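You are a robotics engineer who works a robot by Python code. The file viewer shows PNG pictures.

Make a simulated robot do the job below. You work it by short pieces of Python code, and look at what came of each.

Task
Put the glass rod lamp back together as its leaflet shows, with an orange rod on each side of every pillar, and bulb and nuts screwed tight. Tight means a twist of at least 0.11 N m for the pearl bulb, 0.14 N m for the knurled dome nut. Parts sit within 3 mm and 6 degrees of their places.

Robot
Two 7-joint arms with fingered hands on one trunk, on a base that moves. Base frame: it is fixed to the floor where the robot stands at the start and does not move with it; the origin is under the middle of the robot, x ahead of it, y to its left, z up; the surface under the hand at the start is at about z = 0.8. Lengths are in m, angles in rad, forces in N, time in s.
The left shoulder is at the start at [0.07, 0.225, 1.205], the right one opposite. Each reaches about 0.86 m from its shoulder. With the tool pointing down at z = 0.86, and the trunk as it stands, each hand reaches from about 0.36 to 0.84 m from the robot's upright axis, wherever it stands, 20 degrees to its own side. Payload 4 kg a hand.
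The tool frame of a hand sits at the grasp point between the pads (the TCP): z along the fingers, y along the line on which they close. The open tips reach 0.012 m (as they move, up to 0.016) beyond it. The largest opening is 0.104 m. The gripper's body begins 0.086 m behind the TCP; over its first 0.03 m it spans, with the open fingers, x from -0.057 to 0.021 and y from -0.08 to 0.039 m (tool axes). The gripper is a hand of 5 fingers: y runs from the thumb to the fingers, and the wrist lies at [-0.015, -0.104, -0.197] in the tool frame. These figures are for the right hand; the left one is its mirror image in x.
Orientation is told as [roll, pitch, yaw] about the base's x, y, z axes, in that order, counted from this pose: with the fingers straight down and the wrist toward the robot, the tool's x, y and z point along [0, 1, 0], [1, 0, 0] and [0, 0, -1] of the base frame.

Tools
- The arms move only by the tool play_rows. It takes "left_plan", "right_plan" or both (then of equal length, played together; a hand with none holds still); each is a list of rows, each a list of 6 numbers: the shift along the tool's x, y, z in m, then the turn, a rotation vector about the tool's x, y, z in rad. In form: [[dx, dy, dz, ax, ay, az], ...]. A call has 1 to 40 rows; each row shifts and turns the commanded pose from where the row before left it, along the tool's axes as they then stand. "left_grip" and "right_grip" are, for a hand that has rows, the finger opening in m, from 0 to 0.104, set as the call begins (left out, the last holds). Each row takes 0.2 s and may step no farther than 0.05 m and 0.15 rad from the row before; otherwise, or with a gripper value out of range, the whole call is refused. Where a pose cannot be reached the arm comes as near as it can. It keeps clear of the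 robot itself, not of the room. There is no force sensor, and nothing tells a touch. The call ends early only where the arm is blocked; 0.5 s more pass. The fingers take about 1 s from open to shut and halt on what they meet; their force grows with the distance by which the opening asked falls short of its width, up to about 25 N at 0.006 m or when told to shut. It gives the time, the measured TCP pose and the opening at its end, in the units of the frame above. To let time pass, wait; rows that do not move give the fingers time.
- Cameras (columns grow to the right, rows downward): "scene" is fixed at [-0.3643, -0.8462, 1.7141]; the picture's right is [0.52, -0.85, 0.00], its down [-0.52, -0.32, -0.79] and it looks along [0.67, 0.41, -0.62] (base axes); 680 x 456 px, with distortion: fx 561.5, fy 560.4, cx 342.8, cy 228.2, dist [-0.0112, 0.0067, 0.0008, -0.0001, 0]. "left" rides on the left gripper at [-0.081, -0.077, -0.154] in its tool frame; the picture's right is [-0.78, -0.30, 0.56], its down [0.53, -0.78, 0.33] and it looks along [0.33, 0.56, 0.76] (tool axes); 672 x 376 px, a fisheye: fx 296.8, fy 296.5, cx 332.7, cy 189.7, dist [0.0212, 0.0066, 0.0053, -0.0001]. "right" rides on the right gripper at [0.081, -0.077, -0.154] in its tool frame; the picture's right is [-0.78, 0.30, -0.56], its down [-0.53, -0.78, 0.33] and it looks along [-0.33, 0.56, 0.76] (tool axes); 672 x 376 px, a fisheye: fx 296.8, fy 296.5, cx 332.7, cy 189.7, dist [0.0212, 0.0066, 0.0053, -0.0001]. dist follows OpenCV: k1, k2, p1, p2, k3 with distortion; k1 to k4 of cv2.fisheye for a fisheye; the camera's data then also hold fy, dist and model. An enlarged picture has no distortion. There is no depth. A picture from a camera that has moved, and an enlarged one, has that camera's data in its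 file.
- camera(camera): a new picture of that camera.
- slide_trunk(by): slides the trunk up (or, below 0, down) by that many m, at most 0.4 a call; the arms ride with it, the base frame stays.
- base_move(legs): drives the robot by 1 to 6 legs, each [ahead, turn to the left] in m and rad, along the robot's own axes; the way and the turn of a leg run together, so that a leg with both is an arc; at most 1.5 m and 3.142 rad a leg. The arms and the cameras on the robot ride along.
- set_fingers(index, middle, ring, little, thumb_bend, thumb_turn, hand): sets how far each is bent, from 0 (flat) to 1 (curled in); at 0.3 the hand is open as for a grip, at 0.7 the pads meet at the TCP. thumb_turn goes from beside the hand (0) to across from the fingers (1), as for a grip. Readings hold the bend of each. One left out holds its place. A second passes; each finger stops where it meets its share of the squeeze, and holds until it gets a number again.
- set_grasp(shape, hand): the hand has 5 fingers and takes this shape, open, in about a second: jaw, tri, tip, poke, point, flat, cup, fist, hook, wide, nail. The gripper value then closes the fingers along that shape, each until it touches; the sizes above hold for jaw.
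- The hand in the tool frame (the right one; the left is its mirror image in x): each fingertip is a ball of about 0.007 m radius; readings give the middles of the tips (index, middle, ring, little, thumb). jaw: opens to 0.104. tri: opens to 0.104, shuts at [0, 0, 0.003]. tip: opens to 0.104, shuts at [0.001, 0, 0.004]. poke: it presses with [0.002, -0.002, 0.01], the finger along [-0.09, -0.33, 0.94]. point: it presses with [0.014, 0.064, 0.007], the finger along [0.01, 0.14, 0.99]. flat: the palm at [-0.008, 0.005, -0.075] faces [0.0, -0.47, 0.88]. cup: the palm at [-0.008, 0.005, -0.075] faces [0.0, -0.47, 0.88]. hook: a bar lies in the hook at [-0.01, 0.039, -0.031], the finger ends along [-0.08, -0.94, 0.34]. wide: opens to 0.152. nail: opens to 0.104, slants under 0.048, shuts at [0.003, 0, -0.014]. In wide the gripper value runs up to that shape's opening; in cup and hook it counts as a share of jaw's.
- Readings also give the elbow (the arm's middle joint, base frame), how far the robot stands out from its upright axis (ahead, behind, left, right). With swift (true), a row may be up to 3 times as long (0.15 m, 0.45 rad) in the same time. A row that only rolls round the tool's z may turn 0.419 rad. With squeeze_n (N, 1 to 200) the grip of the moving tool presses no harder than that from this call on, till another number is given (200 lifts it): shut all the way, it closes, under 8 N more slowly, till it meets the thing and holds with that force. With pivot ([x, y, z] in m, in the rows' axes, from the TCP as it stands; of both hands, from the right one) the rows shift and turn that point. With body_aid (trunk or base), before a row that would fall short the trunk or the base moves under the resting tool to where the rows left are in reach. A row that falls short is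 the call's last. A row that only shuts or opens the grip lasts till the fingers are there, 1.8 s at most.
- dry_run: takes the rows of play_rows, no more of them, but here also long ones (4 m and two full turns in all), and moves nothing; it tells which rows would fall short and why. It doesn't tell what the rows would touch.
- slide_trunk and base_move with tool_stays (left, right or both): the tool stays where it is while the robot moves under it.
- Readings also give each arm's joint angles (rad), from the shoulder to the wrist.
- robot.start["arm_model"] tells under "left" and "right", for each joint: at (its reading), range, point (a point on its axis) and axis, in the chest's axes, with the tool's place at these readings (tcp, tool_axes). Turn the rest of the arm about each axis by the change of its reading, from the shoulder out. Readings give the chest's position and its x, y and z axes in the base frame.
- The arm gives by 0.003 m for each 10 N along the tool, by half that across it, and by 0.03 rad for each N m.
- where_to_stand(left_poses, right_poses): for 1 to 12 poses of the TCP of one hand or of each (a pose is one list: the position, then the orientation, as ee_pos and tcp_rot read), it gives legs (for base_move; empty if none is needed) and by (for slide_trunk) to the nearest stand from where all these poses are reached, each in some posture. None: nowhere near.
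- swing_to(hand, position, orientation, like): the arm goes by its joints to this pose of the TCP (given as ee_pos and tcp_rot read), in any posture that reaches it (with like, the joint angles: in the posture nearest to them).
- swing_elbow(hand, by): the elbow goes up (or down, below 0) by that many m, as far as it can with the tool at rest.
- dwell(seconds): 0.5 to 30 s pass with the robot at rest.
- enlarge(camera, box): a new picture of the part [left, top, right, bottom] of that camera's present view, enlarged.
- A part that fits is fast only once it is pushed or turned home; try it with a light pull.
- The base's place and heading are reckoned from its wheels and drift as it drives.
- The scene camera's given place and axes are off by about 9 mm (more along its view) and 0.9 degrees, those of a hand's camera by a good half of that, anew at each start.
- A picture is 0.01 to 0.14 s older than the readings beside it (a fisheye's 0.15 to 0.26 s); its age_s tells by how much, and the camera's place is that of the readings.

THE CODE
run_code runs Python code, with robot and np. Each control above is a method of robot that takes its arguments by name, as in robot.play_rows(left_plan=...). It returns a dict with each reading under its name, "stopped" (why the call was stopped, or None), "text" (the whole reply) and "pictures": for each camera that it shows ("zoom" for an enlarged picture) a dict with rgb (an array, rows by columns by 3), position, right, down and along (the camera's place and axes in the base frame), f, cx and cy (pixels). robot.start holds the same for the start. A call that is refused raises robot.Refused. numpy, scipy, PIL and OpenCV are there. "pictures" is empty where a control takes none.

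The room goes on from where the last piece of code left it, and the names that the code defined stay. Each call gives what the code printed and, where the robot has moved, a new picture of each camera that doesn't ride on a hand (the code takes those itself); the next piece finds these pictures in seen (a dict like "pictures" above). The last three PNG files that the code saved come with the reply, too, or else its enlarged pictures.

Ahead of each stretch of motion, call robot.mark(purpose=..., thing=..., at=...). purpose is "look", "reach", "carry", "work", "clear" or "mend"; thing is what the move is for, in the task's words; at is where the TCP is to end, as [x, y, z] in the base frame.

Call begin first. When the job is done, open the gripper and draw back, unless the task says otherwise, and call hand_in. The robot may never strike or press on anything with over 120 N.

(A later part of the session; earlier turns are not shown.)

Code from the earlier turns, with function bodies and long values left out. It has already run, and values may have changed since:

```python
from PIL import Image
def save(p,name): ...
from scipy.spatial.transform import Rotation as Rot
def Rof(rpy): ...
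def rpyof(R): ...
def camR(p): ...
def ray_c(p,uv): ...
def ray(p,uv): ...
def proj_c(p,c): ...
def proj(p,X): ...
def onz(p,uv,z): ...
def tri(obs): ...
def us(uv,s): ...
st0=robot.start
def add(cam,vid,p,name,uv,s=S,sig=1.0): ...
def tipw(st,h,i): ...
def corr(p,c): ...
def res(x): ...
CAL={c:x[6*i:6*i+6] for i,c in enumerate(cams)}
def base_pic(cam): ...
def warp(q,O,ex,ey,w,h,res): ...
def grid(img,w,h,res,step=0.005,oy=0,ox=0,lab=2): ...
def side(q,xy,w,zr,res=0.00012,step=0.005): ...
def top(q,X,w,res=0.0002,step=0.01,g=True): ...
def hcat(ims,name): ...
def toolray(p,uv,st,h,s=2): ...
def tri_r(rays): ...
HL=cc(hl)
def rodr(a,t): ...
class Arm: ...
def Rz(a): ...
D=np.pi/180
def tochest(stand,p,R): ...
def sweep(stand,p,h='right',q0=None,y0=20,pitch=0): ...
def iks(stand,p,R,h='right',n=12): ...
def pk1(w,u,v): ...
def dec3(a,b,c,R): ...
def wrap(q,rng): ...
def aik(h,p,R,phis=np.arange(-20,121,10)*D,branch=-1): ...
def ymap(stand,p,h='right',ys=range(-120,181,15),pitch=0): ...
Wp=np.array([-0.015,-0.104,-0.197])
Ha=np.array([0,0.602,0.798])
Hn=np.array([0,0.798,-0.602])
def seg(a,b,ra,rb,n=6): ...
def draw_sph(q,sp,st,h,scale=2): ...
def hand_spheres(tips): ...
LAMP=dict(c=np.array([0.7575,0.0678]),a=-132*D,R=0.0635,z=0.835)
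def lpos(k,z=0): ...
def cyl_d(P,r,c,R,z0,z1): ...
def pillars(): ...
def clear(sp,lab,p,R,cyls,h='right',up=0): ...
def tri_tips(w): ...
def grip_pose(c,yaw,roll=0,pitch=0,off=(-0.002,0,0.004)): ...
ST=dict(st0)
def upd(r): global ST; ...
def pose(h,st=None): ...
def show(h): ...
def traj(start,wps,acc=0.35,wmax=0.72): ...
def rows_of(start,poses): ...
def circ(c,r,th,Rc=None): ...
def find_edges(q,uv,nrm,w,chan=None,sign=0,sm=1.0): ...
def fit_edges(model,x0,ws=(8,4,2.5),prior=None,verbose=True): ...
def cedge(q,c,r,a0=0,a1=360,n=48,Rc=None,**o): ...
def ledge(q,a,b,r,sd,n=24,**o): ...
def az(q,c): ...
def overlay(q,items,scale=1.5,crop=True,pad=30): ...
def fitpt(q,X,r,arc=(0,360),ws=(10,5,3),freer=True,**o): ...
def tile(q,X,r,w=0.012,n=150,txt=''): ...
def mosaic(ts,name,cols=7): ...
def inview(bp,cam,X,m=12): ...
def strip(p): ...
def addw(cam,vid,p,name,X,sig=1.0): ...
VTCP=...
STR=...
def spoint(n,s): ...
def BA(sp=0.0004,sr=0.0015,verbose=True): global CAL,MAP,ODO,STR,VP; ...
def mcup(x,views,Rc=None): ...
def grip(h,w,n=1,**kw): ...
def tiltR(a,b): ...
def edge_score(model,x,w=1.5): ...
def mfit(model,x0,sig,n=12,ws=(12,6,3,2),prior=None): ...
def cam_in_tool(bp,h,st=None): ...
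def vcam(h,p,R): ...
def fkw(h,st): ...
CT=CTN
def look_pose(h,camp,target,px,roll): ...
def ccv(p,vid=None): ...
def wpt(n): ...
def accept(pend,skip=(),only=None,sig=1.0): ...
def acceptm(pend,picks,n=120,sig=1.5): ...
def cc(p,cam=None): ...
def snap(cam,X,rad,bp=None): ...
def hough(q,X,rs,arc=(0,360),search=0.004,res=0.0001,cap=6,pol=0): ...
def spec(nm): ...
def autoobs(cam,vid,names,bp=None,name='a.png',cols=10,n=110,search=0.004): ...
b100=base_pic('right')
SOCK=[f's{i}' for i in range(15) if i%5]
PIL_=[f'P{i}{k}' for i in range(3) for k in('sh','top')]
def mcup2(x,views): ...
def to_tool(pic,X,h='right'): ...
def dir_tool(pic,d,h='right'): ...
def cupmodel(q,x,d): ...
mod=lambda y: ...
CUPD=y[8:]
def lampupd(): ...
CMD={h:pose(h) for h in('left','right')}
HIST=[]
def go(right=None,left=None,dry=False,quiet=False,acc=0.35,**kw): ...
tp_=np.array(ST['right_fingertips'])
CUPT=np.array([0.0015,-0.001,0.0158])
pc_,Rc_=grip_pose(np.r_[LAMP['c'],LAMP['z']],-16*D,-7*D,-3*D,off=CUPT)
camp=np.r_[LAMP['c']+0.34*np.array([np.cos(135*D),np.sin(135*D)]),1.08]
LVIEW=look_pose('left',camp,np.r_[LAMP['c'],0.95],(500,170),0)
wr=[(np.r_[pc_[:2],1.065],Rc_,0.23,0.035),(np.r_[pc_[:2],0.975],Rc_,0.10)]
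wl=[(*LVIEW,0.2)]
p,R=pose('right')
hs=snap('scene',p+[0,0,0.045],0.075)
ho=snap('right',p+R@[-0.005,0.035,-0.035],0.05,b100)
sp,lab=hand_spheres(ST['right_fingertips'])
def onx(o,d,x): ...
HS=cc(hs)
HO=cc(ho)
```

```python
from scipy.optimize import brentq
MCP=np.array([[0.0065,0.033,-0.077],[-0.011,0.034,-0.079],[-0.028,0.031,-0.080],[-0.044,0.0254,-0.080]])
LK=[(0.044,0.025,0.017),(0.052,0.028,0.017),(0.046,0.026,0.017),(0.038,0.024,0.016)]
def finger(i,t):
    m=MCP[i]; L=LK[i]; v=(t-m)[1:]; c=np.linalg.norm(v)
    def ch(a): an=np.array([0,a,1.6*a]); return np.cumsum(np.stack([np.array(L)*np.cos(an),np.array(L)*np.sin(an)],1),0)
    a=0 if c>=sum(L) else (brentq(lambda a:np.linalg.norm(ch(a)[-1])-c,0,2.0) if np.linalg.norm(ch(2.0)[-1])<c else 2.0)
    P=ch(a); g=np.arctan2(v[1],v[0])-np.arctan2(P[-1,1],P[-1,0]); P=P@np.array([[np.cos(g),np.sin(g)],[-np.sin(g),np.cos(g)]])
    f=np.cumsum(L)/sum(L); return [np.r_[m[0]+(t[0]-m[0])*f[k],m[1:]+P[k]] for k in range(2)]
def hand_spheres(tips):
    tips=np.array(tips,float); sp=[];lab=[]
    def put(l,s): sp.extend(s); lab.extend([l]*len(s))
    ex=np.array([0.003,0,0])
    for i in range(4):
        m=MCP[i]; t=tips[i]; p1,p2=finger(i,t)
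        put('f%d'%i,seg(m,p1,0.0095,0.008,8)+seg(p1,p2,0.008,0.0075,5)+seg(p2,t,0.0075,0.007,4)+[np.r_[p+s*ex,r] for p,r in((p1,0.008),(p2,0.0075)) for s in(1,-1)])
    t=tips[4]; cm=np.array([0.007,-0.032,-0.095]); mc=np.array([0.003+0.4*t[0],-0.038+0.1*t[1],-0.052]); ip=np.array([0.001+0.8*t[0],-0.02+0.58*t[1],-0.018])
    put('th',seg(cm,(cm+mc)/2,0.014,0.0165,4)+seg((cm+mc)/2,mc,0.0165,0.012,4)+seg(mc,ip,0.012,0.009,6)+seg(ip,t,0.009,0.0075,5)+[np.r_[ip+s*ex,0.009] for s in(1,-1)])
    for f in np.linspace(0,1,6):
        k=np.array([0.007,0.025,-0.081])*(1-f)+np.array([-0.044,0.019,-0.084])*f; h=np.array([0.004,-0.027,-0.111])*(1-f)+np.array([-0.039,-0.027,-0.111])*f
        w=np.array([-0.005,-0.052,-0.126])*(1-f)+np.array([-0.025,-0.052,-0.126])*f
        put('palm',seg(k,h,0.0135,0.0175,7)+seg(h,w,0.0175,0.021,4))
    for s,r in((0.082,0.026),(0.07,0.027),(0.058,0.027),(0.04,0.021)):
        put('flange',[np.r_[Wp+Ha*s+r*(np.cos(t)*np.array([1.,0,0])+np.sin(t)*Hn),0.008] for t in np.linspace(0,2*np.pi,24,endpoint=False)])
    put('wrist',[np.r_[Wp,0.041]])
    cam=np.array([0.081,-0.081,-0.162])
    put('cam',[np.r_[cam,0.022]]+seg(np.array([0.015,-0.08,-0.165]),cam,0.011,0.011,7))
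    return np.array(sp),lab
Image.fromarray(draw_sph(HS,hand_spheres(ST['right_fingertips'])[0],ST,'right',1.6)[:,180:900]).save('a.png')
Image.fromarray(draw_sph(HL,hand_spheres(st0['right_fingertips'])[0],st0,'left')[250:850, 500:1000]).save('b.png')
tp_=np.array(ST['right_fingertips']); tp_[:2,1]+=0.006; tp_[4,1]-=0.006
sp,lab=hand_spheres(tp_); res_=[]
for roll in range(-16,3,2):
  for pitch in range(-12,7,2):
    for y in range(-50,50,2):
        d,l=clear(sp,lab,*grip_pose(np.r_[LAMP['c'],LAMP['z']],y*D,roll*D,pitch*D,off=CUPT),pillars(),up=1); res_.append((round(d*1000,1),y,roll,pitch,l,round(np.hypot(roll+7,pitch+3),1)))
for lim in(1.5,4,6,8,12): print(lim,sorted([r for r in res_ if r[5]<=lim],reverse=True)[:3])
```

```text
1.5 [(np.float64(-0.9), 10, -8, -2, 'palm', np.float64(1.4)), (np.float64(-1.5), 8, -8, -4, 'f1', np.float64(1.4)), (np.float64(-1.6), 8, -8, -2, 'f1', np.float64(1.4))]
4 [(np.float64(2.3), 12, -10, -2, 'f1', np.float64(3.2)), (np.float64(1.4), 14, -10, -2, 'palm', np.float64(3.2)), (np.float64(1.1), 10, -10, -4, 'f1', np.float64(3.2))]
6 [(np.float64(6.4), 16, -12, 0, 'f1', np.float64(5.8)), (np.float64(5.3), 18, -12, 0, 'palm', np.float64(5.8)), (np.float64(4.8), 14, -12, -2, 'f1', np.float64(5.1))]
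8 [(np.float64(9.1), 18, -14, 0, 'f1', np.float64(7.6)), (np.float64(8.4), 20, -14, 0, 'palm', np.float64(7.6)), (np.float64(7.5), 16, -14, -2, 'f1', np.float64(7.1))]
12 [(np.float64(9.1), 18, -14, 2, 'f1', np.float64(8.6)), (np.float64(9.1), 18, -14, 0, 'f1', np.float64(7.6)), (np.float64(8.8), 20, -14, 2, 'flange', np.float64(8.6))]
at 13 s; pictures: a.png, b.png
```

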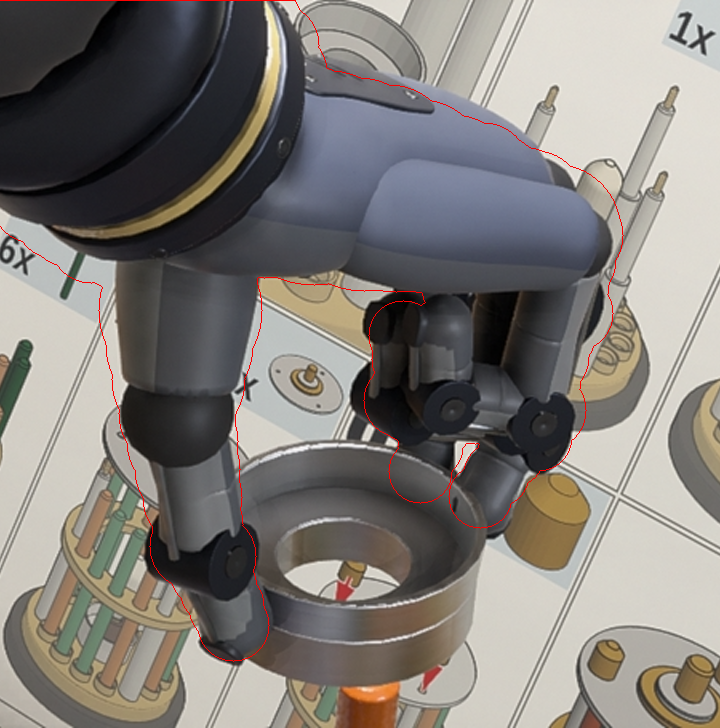

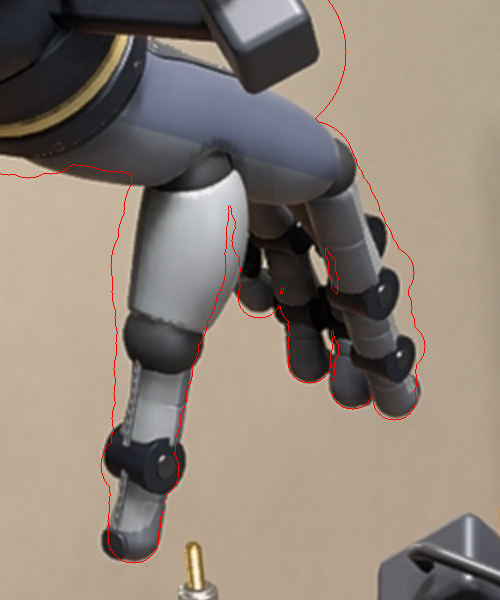

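```python
pc_,Rc_=grip_pose(np.r_[LAMP['c'],LAMP['z']],15*D,-12*D,-1*D,off=CUPT)
print(clear(sp,lab,pc_,Rc_,pillars(),up=1))
wr=[(np.r_[pc_[:2],1.07],Rc_,0.23,0.035),(np.r_[pc_[:2],0.99],Rc_,0.10)]
wl=[(*LVIEW,0.2)]
robot.mark(purpose='carry',thing='reflector cup',at=[float(a) for a in pc_])
go(right=wr,left=wl)
b101=base_pic('right'); bl101=base_pic('left'); VTCP[('right',101)]=pose('right')[0]; VTCP[('left',101)]=pose('left')[0]
hcat([b101['rgb'],bl101['rgb']],'c.png')
pr=autoobs('right',101,SOCK+PIL_+['lidh1','lidh2','lidh3'],b101,'a.png')
pl=autoobs('left',101,SOCK+PIL_+['lidh1','lidh2','lidh3','rodA','rodB','rodC'],bl101,'b.png')
```

```text
(np.float64(0.005590621472093471), 'f1')
right: 21 rows, at [0.7643 0.0757 0.9882] [-12.  -1.  15.] err mm [ 0.7  2.1 -1.8] fk [ 1.1  2.1 -0.1] mrad [-0.4 -0.7  0.2] w 0.0491 q [ 1.38  0.29 -1.82  1.34  0.72 -1.14  1.25] t 17.7 trunk 1.3527
left: 21 rows, at [0.6865 0.2913 0.984 ] [-32.  -35.2  -3.2] err mm [1.2 0.9 0.9] fk [ 1.5 -0.1  0.5] mrad [ 1.3  2.2 -2.9] w 0.1037 q [ 0.3   0.54 -0.42  1.42  1.79 -0.46 -0.79] t 17.7 trunk 1.3527
at 18 s; pictures: scene, c.png, a.png, b.png
```

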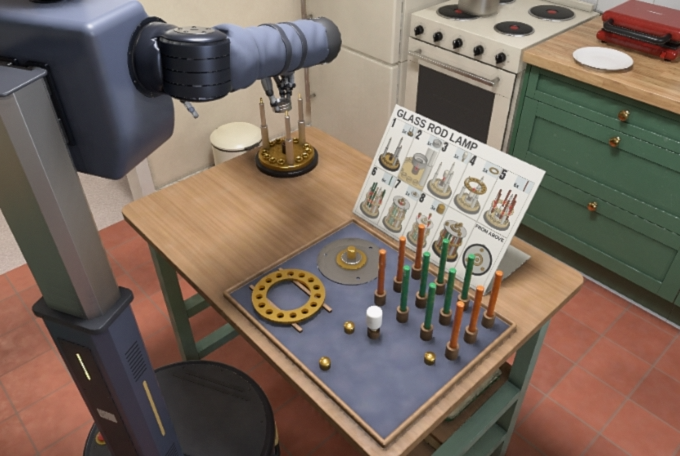

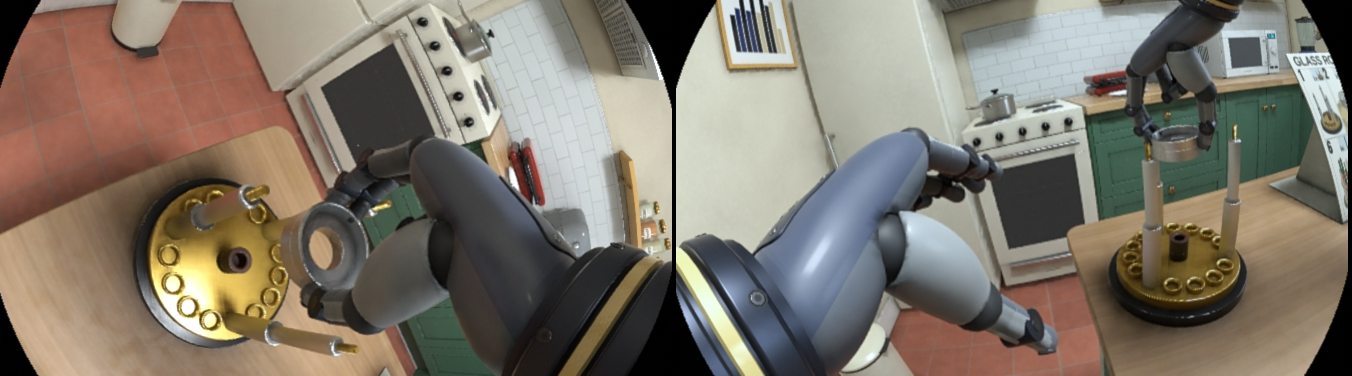

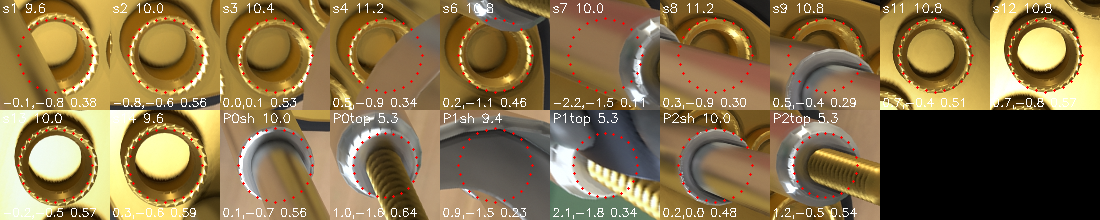

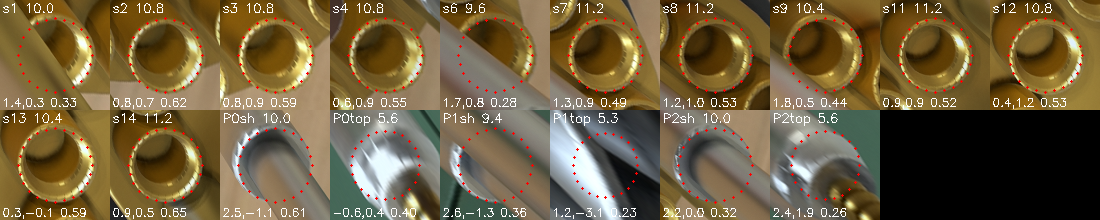

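```python
accept(pr,only=('s2','s3','s6','s11','s12','s13','s14','P0sh','P2sh'),sig=2)
accept(pl,only=('s2','s3','s4','s7','s8','s9','s11','s12','s13','s14','P0sh','P2sh'),sig=2)
BA(sp=0.0007); lampupd()
Lc=np.r_[LAMP['c'],0.895]
wl_=snap('left',Lc,0.125,bl101); wr_=snap('right',np.r_[LAMP['c'],0.87],0.125,b101); ws_=snap('scene',Lc,0.125)
LD=dict(R=STR['R'],zsh=STR['zsh'],ztop=STR['ztop'],zst=STR['ztop']+0.016,zs=STR['zs'],rfoot=0.094,zfoot0=0.801,zfoot1=0.813,rpl=0.0815,zpl=0.831,rsoc=0.0125,zsoc=0.861)
def pp(L,k,z): a=L['la']+k*24*D; return np.array([L['lx']+L['R']*np.cos(a),L['ly']+L['R']*np.sin(a),z])
def lampdraw(L):
    th=np.linspace(0,2*np.pi,60); c=np.array([L['lx'],L['ly'],0]); o=[circ(c+[0,0,L['zfoot0']],L['rfoot'],th),circ(c+[0,0,L['zfoot1']],L['rfoot'],th),circ(c+[0,0,L['zpl']],L['rpl'],th),circ(c+[0,0,L['zsoc']],L['rsoc'],th[::3])]
    for k in(0,5,10): o+=[circ(pp(L,k,L['zsh']),0.01,th[::4]),circ(pp(L,k,L['ztop']),0.007,th[::4]),pp(L,k,L['zst'])[None]]
    return o
L={**STR,**LD}
hcat([overlay(cc(wl_),lampdraw(L),1.7,pad=10)],'a.png'); hcat([overlay(cc(wr_),lampdraw(L),1.7,pad=10)],'b.png'); hcat([overlay(cc(ws_),lampdraw(L),2.2,pad=10)],'c.png')
```

```text
cost 98.5 dof 348
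scene [ -4.4   3.4  -1.3 -20.2 -10.7  -2.9] +- [2.  1.7 2.2 0.8 1.5 1.3]
left [-0.1  2.5  5.8 13.6 -4.9  6.1] +- [1.4 1.2 1.1 1.7 1.9 1.4]
right [ 0.7 -1.1  1.6  4.3 -5.8  1. ] +- [1.1 1.3 1.1 1.6 1.2 1.5]
odo [ 0.0012  0.0008 -0.0001]
{'lx': (0.7632, 1.3), 'ly': (0.0719, 1.3), 'la': (-133.0098, 2.0), 'R': (0.0642, 0.1), 'zs': (0.8382, 1.1), 'zsh': (0.9102, 1.1), 'ztop': (0.9815, 1.1), 'rx': (0.2972, 1.3), 'ry': (-0.2796, 1.2), 'ra': (32.893, 2.1), 'rz': (0.8223, 1.2), 'dx': (0.4759, 1.4), 'dy': (-0.3322, 1.2), 'da': (104.8064, 2.1), 'dz': (0.8101, 1.2), 'zrod': (0.956, 1.2), 'znut': (0.8267, 1.3)}
('left', 0) [ 0.9  0.4  0.5  0.7 -1.6  0.3]
('left', 2) [-0.5 -0.4  0.2 -0.   2.6 -1.1]
('left', 100) [ 0.1  0.6 -0.7  1.1 -1.1  0.3]
('left', 101) [-0.1 -0.7 -0.4 -0.3 -0.6 -0.5]
('right', 0) [-0.4  0.3  0.3 -0.4  0.4 -0.8]
('right', 1) [ 0.5  0.2  1.1  0.1 -1.5  1.4]
('right', 2) [-0.3 -0.9 -0.2  0.8  0.5 -0.3]
('right', 100) [-0.  -0.1 -1.5 -0.9  0.5 -0.6]
('right', 101) [ 0.   0.2  0.1  0.5 -0.   0.7]
outl [('right', 2, 'rodD', [0.9, -3.3]), ('right', 2, 'rodF', [2.9, 0.3])]
at 18 s; pictures: a.png, b.png, c.png
```

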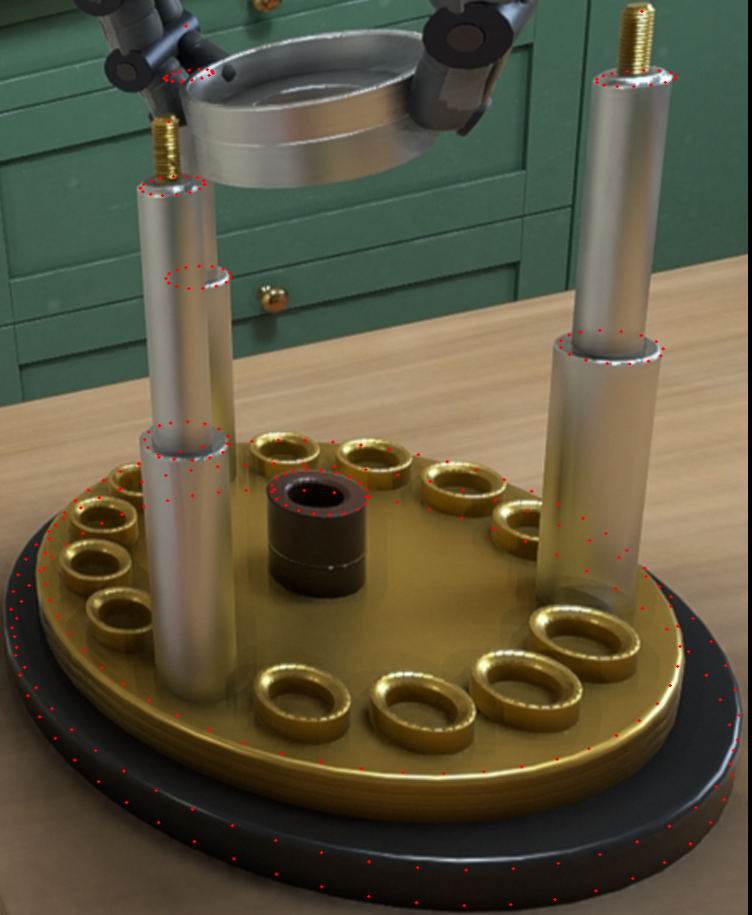

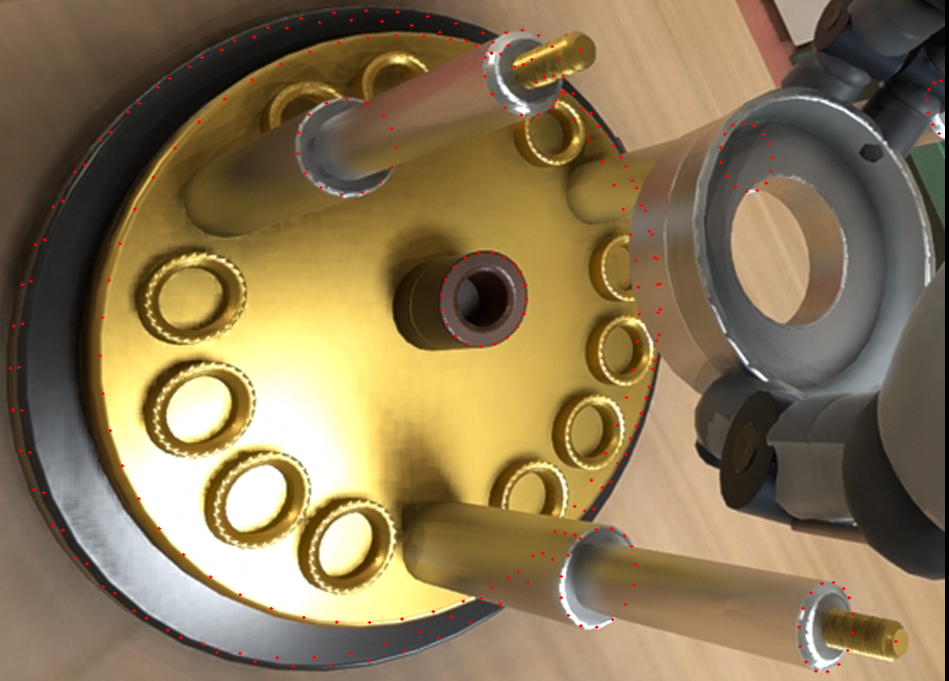

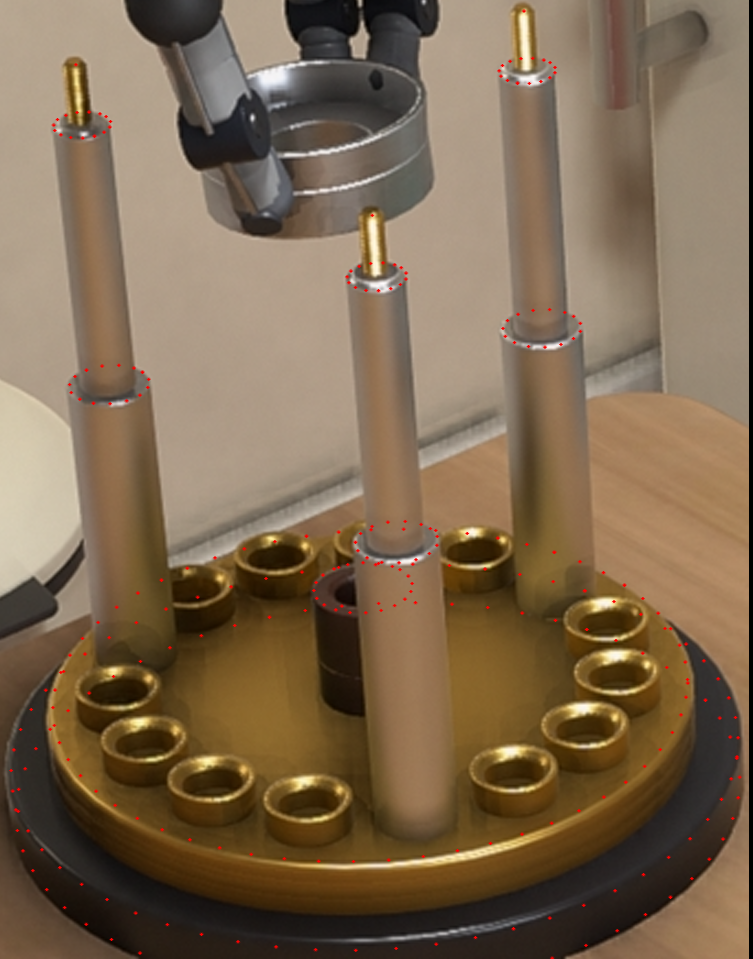

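```python
def vcorr(q,v,c=None):
    c=np.r_[LAMP['c'],0.9] if c is None else c; M=Rot.from_rotvec(v[3:]).as_matrix(); o=dict(q); o['position']=M@(q['position']-c)+c+v[:3]
    for k in('right','down','along'): o[k]=M@q[k]
    return o
def lampedges(q,L,parts='all'):
    c=np.array([L['lx'],L['ly'],0]); a=az(q,c); o=[]; Z=lambda z:np.array([0,0,z])
    for k in(0,5,10):
        for sd in(1,-1):
            if 'ring' not in parts: o+=[ledge(q,pp(L,k,L['zpl']+0.012),pp(L,k,L['zsh']-0.004),L['r1'],sd,14)]
            o+=[ledge(q,pp(L,k,L['zsh']+0.02),pp(L,k,L['ztop']-0.004),L['r2'],sd,14),ledge(q,pp(L,k,L['ztop']+0.007),pp(L,k,L['ztop']+0.013),L['r3'],sd,4)]
        b=az(q,pp(L,k,0)); o+=[cedge(q,pp(L,k,L['zst']),0.002,b+140,b+220,5)]
    o+=[cedge(q,c+Z(L['zfoot0']),L['rfoot'],a-70,a+70,30),cedge(q,c+Z(L['zfoot1']),L['rpl'],a-70,a+70,30),cedge(q,c+Z(L['zfoot1']-0.001),L['rfoot'],a+92,a+125,8),cedge(q,c+Z(L['zfoot1']-0.001),L['rfoot'],a-125,a-92,8)]
    if parts=='all':
        o+=[cedge(q,c+Z(L['zsoc']),L['rsoc'],a+100,a+260,14),cedge(q,c+Z(L['zpl']),L['rsoc'],a-70,a+70,14)]+[ledge(q,c+Z(L['zpl']+0.003),c+Z(L['zsoc']-0.003),L['rsoc'],sd,8) for sd in(1,-1)]
    return o
L.update(r1=0.010,r2=0.007,r3=0.003,rfoot=0.0955,zst=L['ztop']+0.0175)
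dk=['r1','r2','r3','rfoot','zfoot0','zfoot1','rpl','zpl','zsoc','rsoc','zst','R','la']
VQ=[cc(wl_),cc(wr_),cc(ws_)]
def modL(x):
    LL={**L,**dict(zip(dk,x[18:]))}; return sum([lampedges(vcorr(q,x[6*i:6*i+6]),LL) for i,q in enumerate(VQ)],[])
x0=np.r_[np.zeros(18),[L[k] for k in dk]]
x=fit_edges(modL,x0,ws=(6,4,2.5,2),prior=lambda y:np.r_[y[:18]/np.tile([.001]*3+[.002]*3,3),(y[-2]-0.0642)/0.0002,(y[-1]-x0[-1])/0.002])
print(np.round(x[:18].reshape(3,6)*1000,1)); L.update(dict(zip(dk,x[18:]))); print({k:round(float(L[k]),4) for k in dk})
VL,VR_,VS=x[:6],x[6:12],x[12:18]
qs_=[vcorr(q,x[6*i:6*i+6]) for i,q in enumerate(VQ)]
p,R=CMD['right']; c101=snap('right',p+[0,0,-0.005],0.045,b101); cl=snap('left',p+[0,0,-0.005],0.05,bl101); cs=snap('scene',p+[0,0,-0.005],0.07)
cq=[vcorr(cc(cl),VL),vcorr(cc(c101),VR_),vcorr(cc(cs),VS)]
def cupside(q,x,d):
    c=np.array(x[:3]); Rc=tiltR(x[3],x[4]); e=Rc[:,2]; dd=Rc.T@(q['position']-c); a=np.arctan2(dd[1],dd[0])/D
    return [cedge(q,c+e*d[0],d[1],a+100,a+260,24,Rc=Rc),cedge(q,c,d[1],a-80,a+80,24,Rc=Rc),cedge(q,c+e*d[4],d[1],a-70,a+70,20,Rc=Rc)]+[ledge(q,c+e*0.002,c+e*0.02,d[1],sd,6) for sd in(1,-1)]
mod=lambda y:cupside(cq[0],y,CUPD)+cupmodel(cq[1],y,CUPD)+cupside(cq[2],y,CUPD)
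ax=R@np.array([-0.118,0.049,-0.992]); y0=np.r_[p+R@CUPT,-ax[1],ax[0]]
y=mfit(mod,y0,np.r_[[.001]*3,.02,.02],16,ws=(8,4,2))
print('cup rel lamp mm',(y[:2]-LAMP['c'])*1000,'z',y[2],'tilt',y[3:]/D,'pred',y0)
hcat([overlay(q,mod(y),s) for q,s in zip(cq,(1.1,1.0,2.6))],'a.png')
```

```text
fit [-0.0001 -0.0011 -0.0002 -0.0005  0.0005 -0.0009 -0.0001  0.0001  0.0003 -0.0005  0.0001  0.0001  0.0001 -0.0001 -0.      0.0005 -0.0002  0.0001  0.0105
  0.0069  0.0025  0.095   0.8001  0.8163  0.0829  0.8308  0.8614  0.0127  0.9986  0.0642 -2.321 ] n 676 med px 0.11 inl 0.97
[[-0.1 -1.1 -0.2 -0.5  0.5 -0.9]
 [-0.1  0.1  0.3 -0.5  0.1  0.1]
 [ 0.1 -0.1 -0.   0.5 -0.2  0.1]]
{'r1': 0.0105, 'r2': 0.0069, 'r3': 0.0025, 'rfoot': 0.095, 'zfoot0': 0.8001, 'zfoot1': 0.8163, 'rpl': 0.0829, 'zpl': 0.8308, 'zsoc': 0.8614, 'rsoc': 0.0127, 'zst': 0.9986, 'R': 0.0642, 'la': -2.321}
scores [0.31 0.29 0.19 0.11 0.1 ] [ 0.7631  0.073   0.9724 -0.1095  0.0027]
cup rel lamp mm [-0.1664  1.0869] z 0.9723731451678802 tilt [-6.2721  0.1543] pred [ 0.7634  0.0716  0.9742 -0.0959  0.007 ]
at 18 s; pictures: a.png
```

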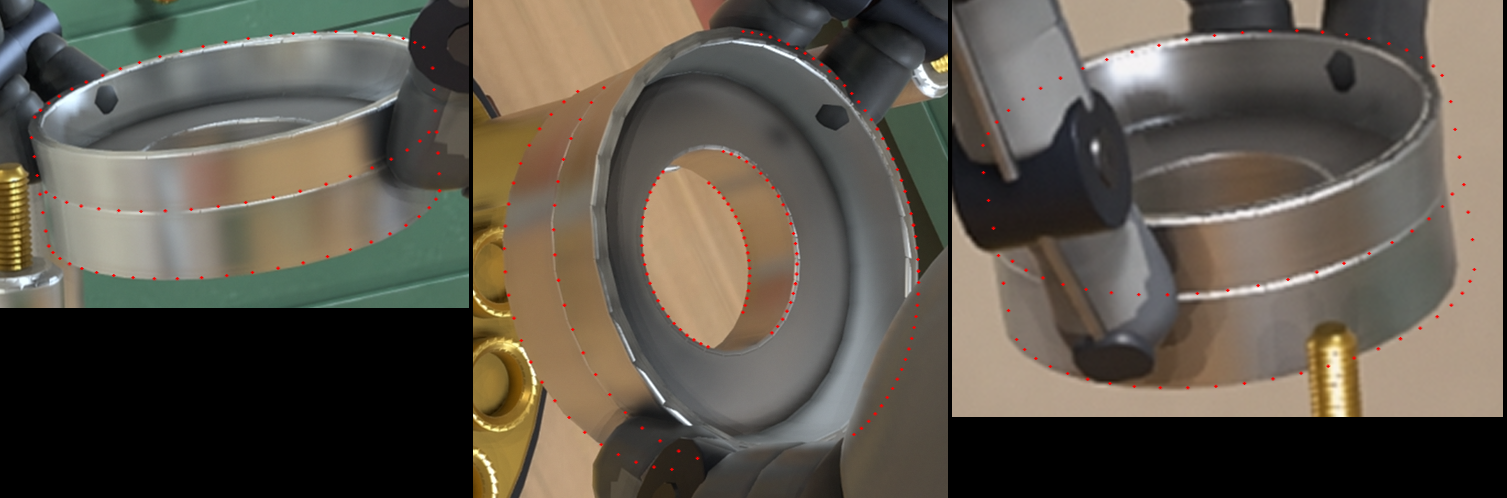

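```python
hcat([side(cq[0],LAMP['c'],0.036,(0.955,1.015),0.00012),side(cq[2],LAMP['c'],0.036,(0.95,1.015),0.00012)],'a.png')
print(az(cq[0],Lc),az(cq[2],Lc),cs['f'],cl['f'])
```

```text
134.36665388399845 -141.01402099661084 4986.9 1527.0
at 18 s; pictures: a.png
```

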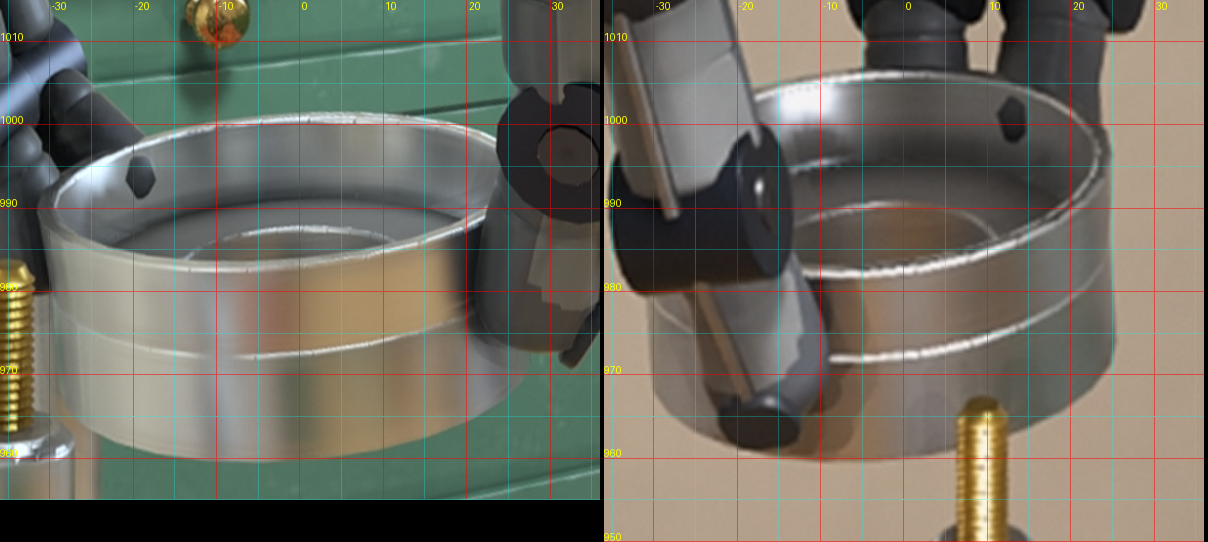

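```python
def cupall(q,x,d,inner=False):
    c=np.array(x[:3]); Rc=tiltR(x[3],x[4]); e=Rc[:,2]; dd=Rc.T@(q['position']-c); a=np.arctan2(dd[1],dd[0])/D
    o=[cedge(q,c+e*d[0],d[1],a+100,a+260,24,Rc=Rc),cedge(q,c,d[5],a-80,a+80,30,Rc=Rc)]
    if inner: o+=[cedge(q,c+e*d[2],d[3],a-60,a+60,16,Rc=Rc),cedge(q,c,d[3],a+135,a+225,12,Rc=Rc),cedge(q,c+e*d[2],d[3],a+110,a+250,12,Rc=Rc)]
    else: o+=[ledge(q,c+e*0.002,c+e*0.010,d[5]+0.0001,sd,10) for sd in(1,-1)]
    return o
mod=lambda y:cupall(cq[0],y,y[5:])+cupall(cq[1],y,y[5:],True)+cupall(cq[2],y,y[5:])
y0=np.r_[LAMP['c']+[-0.0009,0.0025],0.972,-0.11,0,0.0215,0.0284,0.011,0.014,0.012,0.028]
y=mfit(mod,y0,np.r_[[.0004]*3,.01,.01,[.0002]*6],12,ws=(6,4,2),prior=lambda y:(y[5:]-y0[5:])/0.001)
print('cup rel lamp mm',(y[:2]-LAMP['c'])*1000,'z',y[2],'tilt',y[3:5]/D); CUPD=y[5:]
hcat([overlay(q,mod(y),s) for q,s in zip(cq,(1.1,1.0,2.4))],'a.png')
LAMP.update(a=L['la'],R=L['R'],z=L['zpl'])
def pillars():
    o=[]
    for k in(0,5,10): o+=[(lpos(k),0.0105,L['zpl'],L['zsh']),(lpos(k),0.007,L['zpl'],L['ztop']),(lpos(k),0.003,L['zpl'],L['zst'])]
    return o
def truepose(pic,v,h='right'):
    """tool pose from the camera registered to the lamp"""
    q=vcorr(cc(pic),v); Rm=camR(q)@Rot.from_rotvec(CAL[h][3:]).as_matrix().T; pos=q['position']-Rm@CAL[h][:3]; R=Rm@CT[h][1].T; return pos-R@CT[h][0],R
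pt,Rt=truepose(c101,VR_); print('tool by camera - cmd',(pt-CMD['right'][0])*1000,Rot.from_matrix(Rt@CMD['right'][1].T).as_rotvec()*1000); print('cup in tool',Rt.T@(y[:3]-pt))
dl=np.r_[LAMP['c'],L['zpl']]-y[:3]
for w in(0,0.004,0.006):
    tp_=np.array(ST['right_fingertips']); tp_[:2,1]+=w; tp_[4,1]-=w; sp,lab=hand_spheres(tp_)
    print(w,[clear(sp,lab,pt+dl,Rt,[c],up=1) for c in pillars()[1::3]],clear(sp,lab,pt+dl,Rt,pillars(),up=1))
```

```text
scores [0.38 0.38 0.37 0.37 0.36] [ 0.7627  0.0734  0.9724 -0.1114 -0.0109  0.0211  0.0293  0.012   0.0141  0.012   0.0282]
cup rel lamp mm [-0.522   1.5026] z 0.9723659490056314 tilt [-6.3844 -0.6251]
tool by camera - cmd [-0.6191  1.1455 -1.2283] [2.2609 0.2569 0.1161]
cup in tool [ 0.0022 -0.0009  0.0163]
0 [(np.float64(0.00532431917252699), 'palm'), (np.float64(0.009378556894377062), 'f1'), (np.float64(0.015071849748845227), 'palm')] (np.float64(0.00532431917252699), 'palm')
0.004 [(np.float64(0.00532431917252699), 'palm'), (np.float64(0.008332585053224158), 'f1'), (np.float64(0.015071849748845227), 'palm')] (np.float64(0.004832585053224156), 'f1')
0.006 [(np.float64(0.00532431917252699), 'palm'), (np.float64(0.008007114184640188), 'f1'), (np.float64(0.015071849748845227), 'palm')] (np.float64(0.004507114184640186), 'f1')
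at 18 s; pictures: a.png
```

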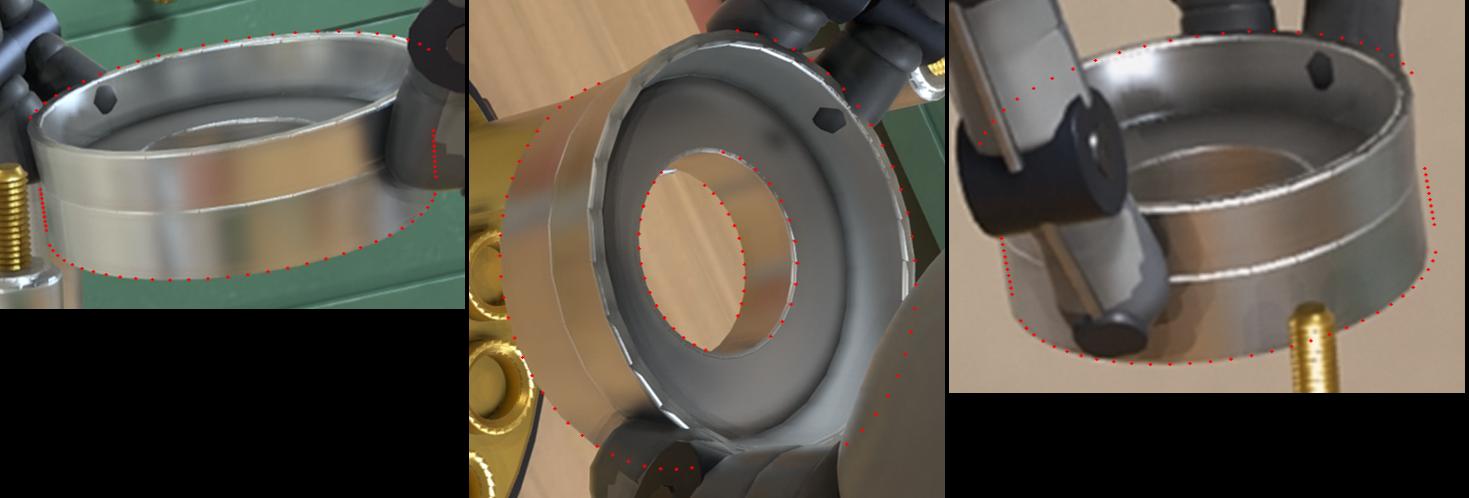

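```python
cupnow=np.r_[LAMP['c']+[-0.0007,0.002],y[2]]; cuptilt=y[3:5].copy()
p,R=CMD['right']; tgt=np.r_[LAMP['c'],0.8675]; pn=p+(tgt-cupnow)
go(right=[(np.r_[pn[:2],p[2]-0.015],R,0.07,0.005),(pn,R,0.07)])
def register(cam,bp,v0=None,parts='all',zc=0.89,verbose=True):
    w=snap(cam,np.r_[LAMP['c'],zc],0.125,bp); q=cc(w); v0=np.zeros(6) if v0 is None else v0
    v=fit_edges(lambda v:lampedges(vcorr(q,v),L,parts),v0,ws=(8,4,2.5,2),prior=lambda v:(v-v0)/np.array([.002]*3+[.004]*3),verbose=verbose); return v,w
b102=base_pic('right'); bl=base_pic('left'); print(bl['position']-bl101['position'])
VL,wl_=register('left',bl,VL)
cl=snap('left',tgt,0.045,bl); cs=snap('scene',tgt,0.07); cr=snap('right',tgt+[0,0,0.01],0.045,b102)
hcat([side(vcorr(cc(cl),VL),LAMP['c'],0.036,(0.84,0.91),0.00012),side(vcorr(cc(cs),VS),LAMP['c'],0.036,(0.84,0.91),0.00012)],'a.png')
hcat([cr['rgb'],snap('left',np.r_[LAMP['c'],0.94],0.12,bl)['rgb']],'b.png')
```

```text
right: 8 rows, at [0.7634 0.0715 0.8851] [-12.  -1.  15.] err mm [-0.9 -0.1 -0. ] fk [-0.3  0.2  0.5] mrad [-0.4 -0.7  0.2] w 0.049 q [ 1.19  0.2  -1.86  1.09  0.58 -0.98  1.3 ] t 19.6 trunk 1.3528
[ 0.0003 -0.0004 -0.0003]
fit [-0.0001 -0.0011 -0.     -0.0015 -0.0015 -0.0016] n 204 med px 0.12 inl 0.99
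at 20 s; pictures: scene, a.png, b.png
```

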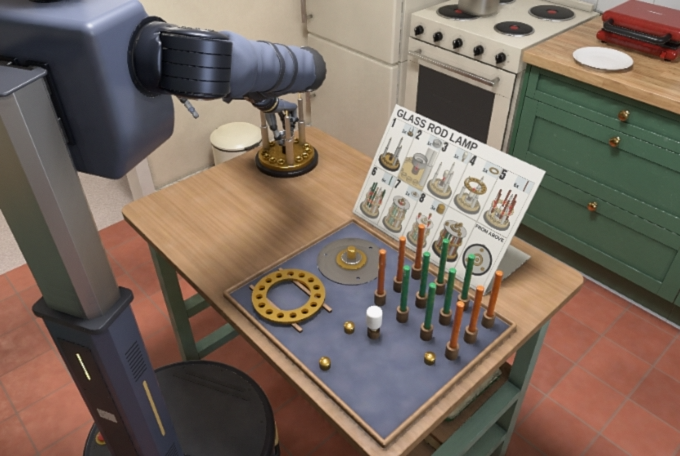

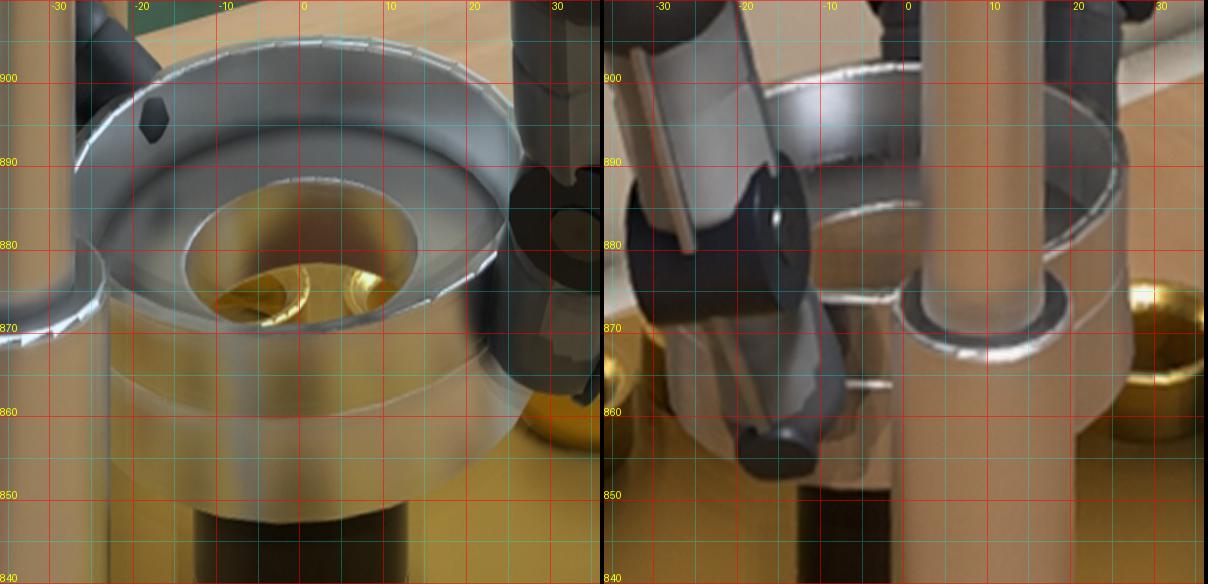

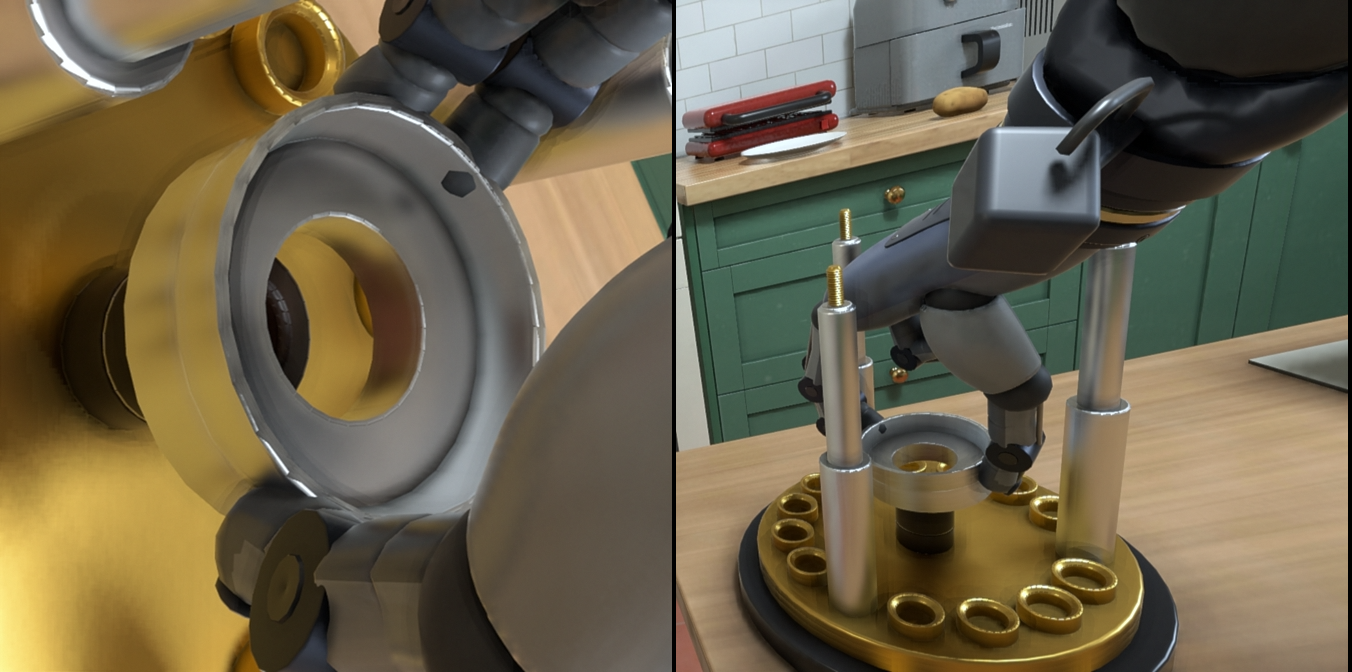

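```python
p,R=CMD['right']; p1=p+[0.0011,-0.0003,-0.003]; p2=p+[0.0011,-0.0003,0.8325-0.8675]
robot.mark(purpose='carry',thing='reflector cup',at=[float(a) for a in p2])
go(right=[(p1,R,0.015,0.001),(p2,R,0.03)])
bl=base_pic('left'); VL,wl_=register('left',bl,VL); c0=np.r_[LAMP['c'],0.84]
cl=snap('left',c0,0.045,bl); cs=snap('scene',c0,0.07)
hcat([side(vcorr(cc(cl),VL),LAMP['c'],0.036,(0.80,0.885),0.00014),side(vcorr(cc(cs),VS),LAMP['c'],0.036,(0.80,0.885),0.00014)],'a.png')
hcat([snap('scene',np.r_[LAMP['c'],0.94],0.12)['rgb'],snap('left',np.r_[LAMP['c'],0.94],0.12,bl)['rgb']],'b.png')
```

```text
right: 7 rows, at [0.765  0.0721 0.8485] [-11.9  -1.   15. ] err mm [-0.4  0.8 -1.6] fk [-0.2  0.9 -0.3] mrad [ 1.5 -0.2  0.2] w 0.0486 q [ 1.12  0.15 -1.86  0.96  0.54 -0.9   1.3 ] t 21.5 trunk 1.3528
fit [-0.     -0.0011 -0.0001 -0.0029 -0.0024 -0.0022] n 215 med px 0.16 inl 0.93
at 21 s; pictures: scene, a.png, b.png
```

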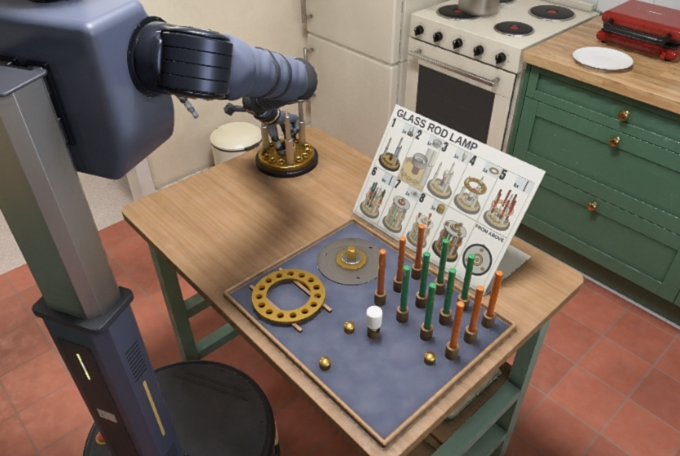

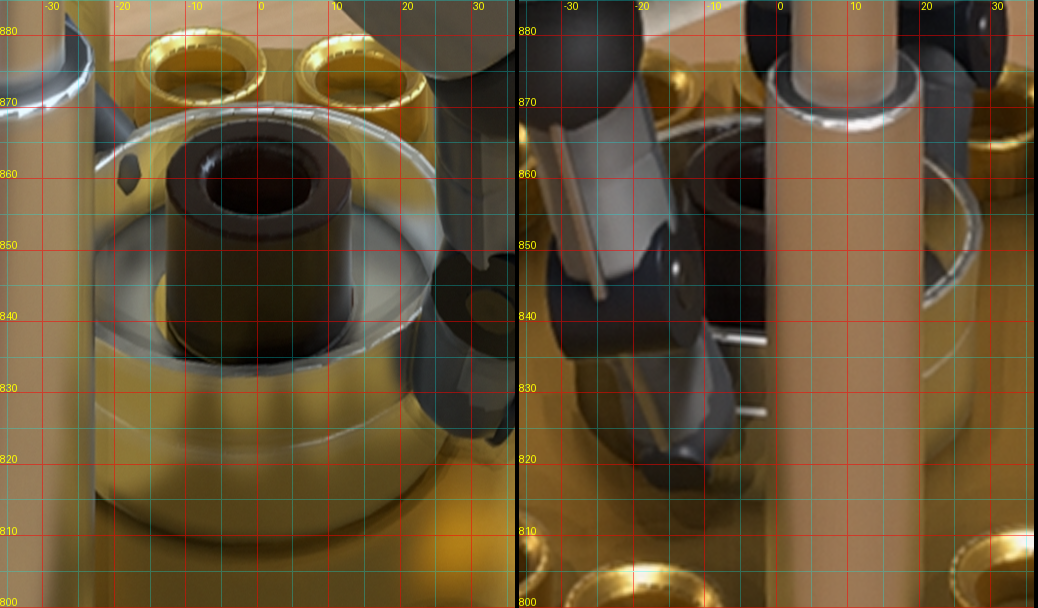

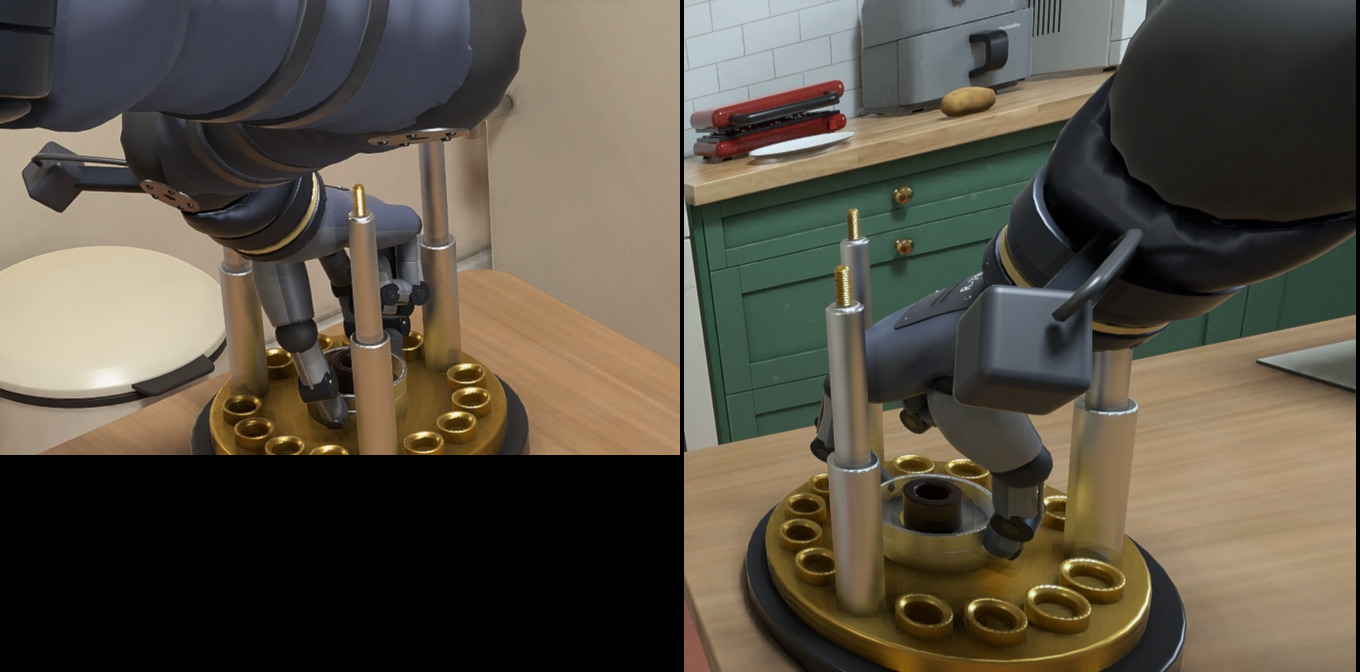

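```python
CURL=[[-0.0254,-0.005,-0.06],[-0.037,-0.006,-0.066]]
def tips3(w): return [[0.008,w/2+.007,0.0035],[-0.008,w/2+.007,0.004]]+CURL+[[0,-w/2-.007,0.003]]
def tips2(w): return [[0.001,w/2+.007,0.004],[-0.011,-0.005,-0.057]]+CURL+[[0,-w/2-.007,0.003]]
ys=np.arange(-60,181,4)
def windows(cl,thr):
    best=[];s=None
    for y,c in zip(ys,cl):
        if c>=thr and s is None: s=y
        if c<thr and s is not None: best.append((s,y-4)); s=None
    if s is not None: best.append((s,ys[-1]))
    return sorted(best,key=lambda b:b[0]-b[1])
for nm,tf in(('tri',tips3),('tip',tips2)):
    sp,lab=hand_spheres(tf(0.040)); out=[]
    for roll in range(-12,5,2):
        for pitch in range(-16,9,2):
            cl=[clear(sp,lab,*grip_pose(np.r_[LAMP['c'],0.909],y*D,roll*D,pitch*D,off=(0,0,0.004)),pillars(),up=0.03)[0]*1000 for y in ys]
            w=windows(cl,3.0)
            if w: out.append((int(w[0][1]-w[0][0]),roll,pitch,[(int(a),int(b)) for a,b in w[:2]],round(min(cl),1)))
    out.sort(reverse=True); print(nm,out[:5]); print([o for o in out if o[1] in(0,-4) and o[2] in(0,-4)])
```

```text
tri [(80, -4, 0, [(16, 96), (136, 180)], np.float64(-5.0)), (68, -6, 2, [(12, 80), (132, 180)], np.float64(-6.1)), (68, -6, -12, [(-32, 36), (88, 156)], np.float64(-12.3)), (68, -8, 2, [(12, 80), (132, 180)], np.float64(-5.9)), (68, -8, -12, [(-28, 40), (92, 160)], np.float64(-13.0))]
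[(80, -4, 0, [(16, 96), (136, 180)], np.float64(-5.0)), (28, 0, 0, [(-52, -24), (68, 96)], np.float64(-5.6)), (28, 0, -4, [(-48, -20), (72, 100)], np.float64(-3.1)), (28, -4, -4, [(12, 40), (132, 160)], np.float64(-2.4))]
tip [(240, -4, 0, [(-60, 180)], np.float64(3.3)), (240, -6, 2, [(-60, 180)], np.float64(3.5)), (240, -8, 2, [(-60, 180)], np.float64(3.1)), (108, -4, 2, [(48, 156), (-60, 36)], np.float64(2.4)), (104, -8, 4, [(-20, 84), (100, 180)], np.float64(2.0))]
[(240, -4, 0, [(-60, 180)], np.float64(3.3)), (88, 0, 0, [(-52, 36), (68, 156)], np.float64(-1.0)), (84, 0, -4, [(-48, 36), (72, 156)], np.float64(-1.0)), (80, -4, -4, [(-40, 40), (80, 160)], np.float64(-2.1))]
at 21 s; pictures: none, as the robot has not moved
```

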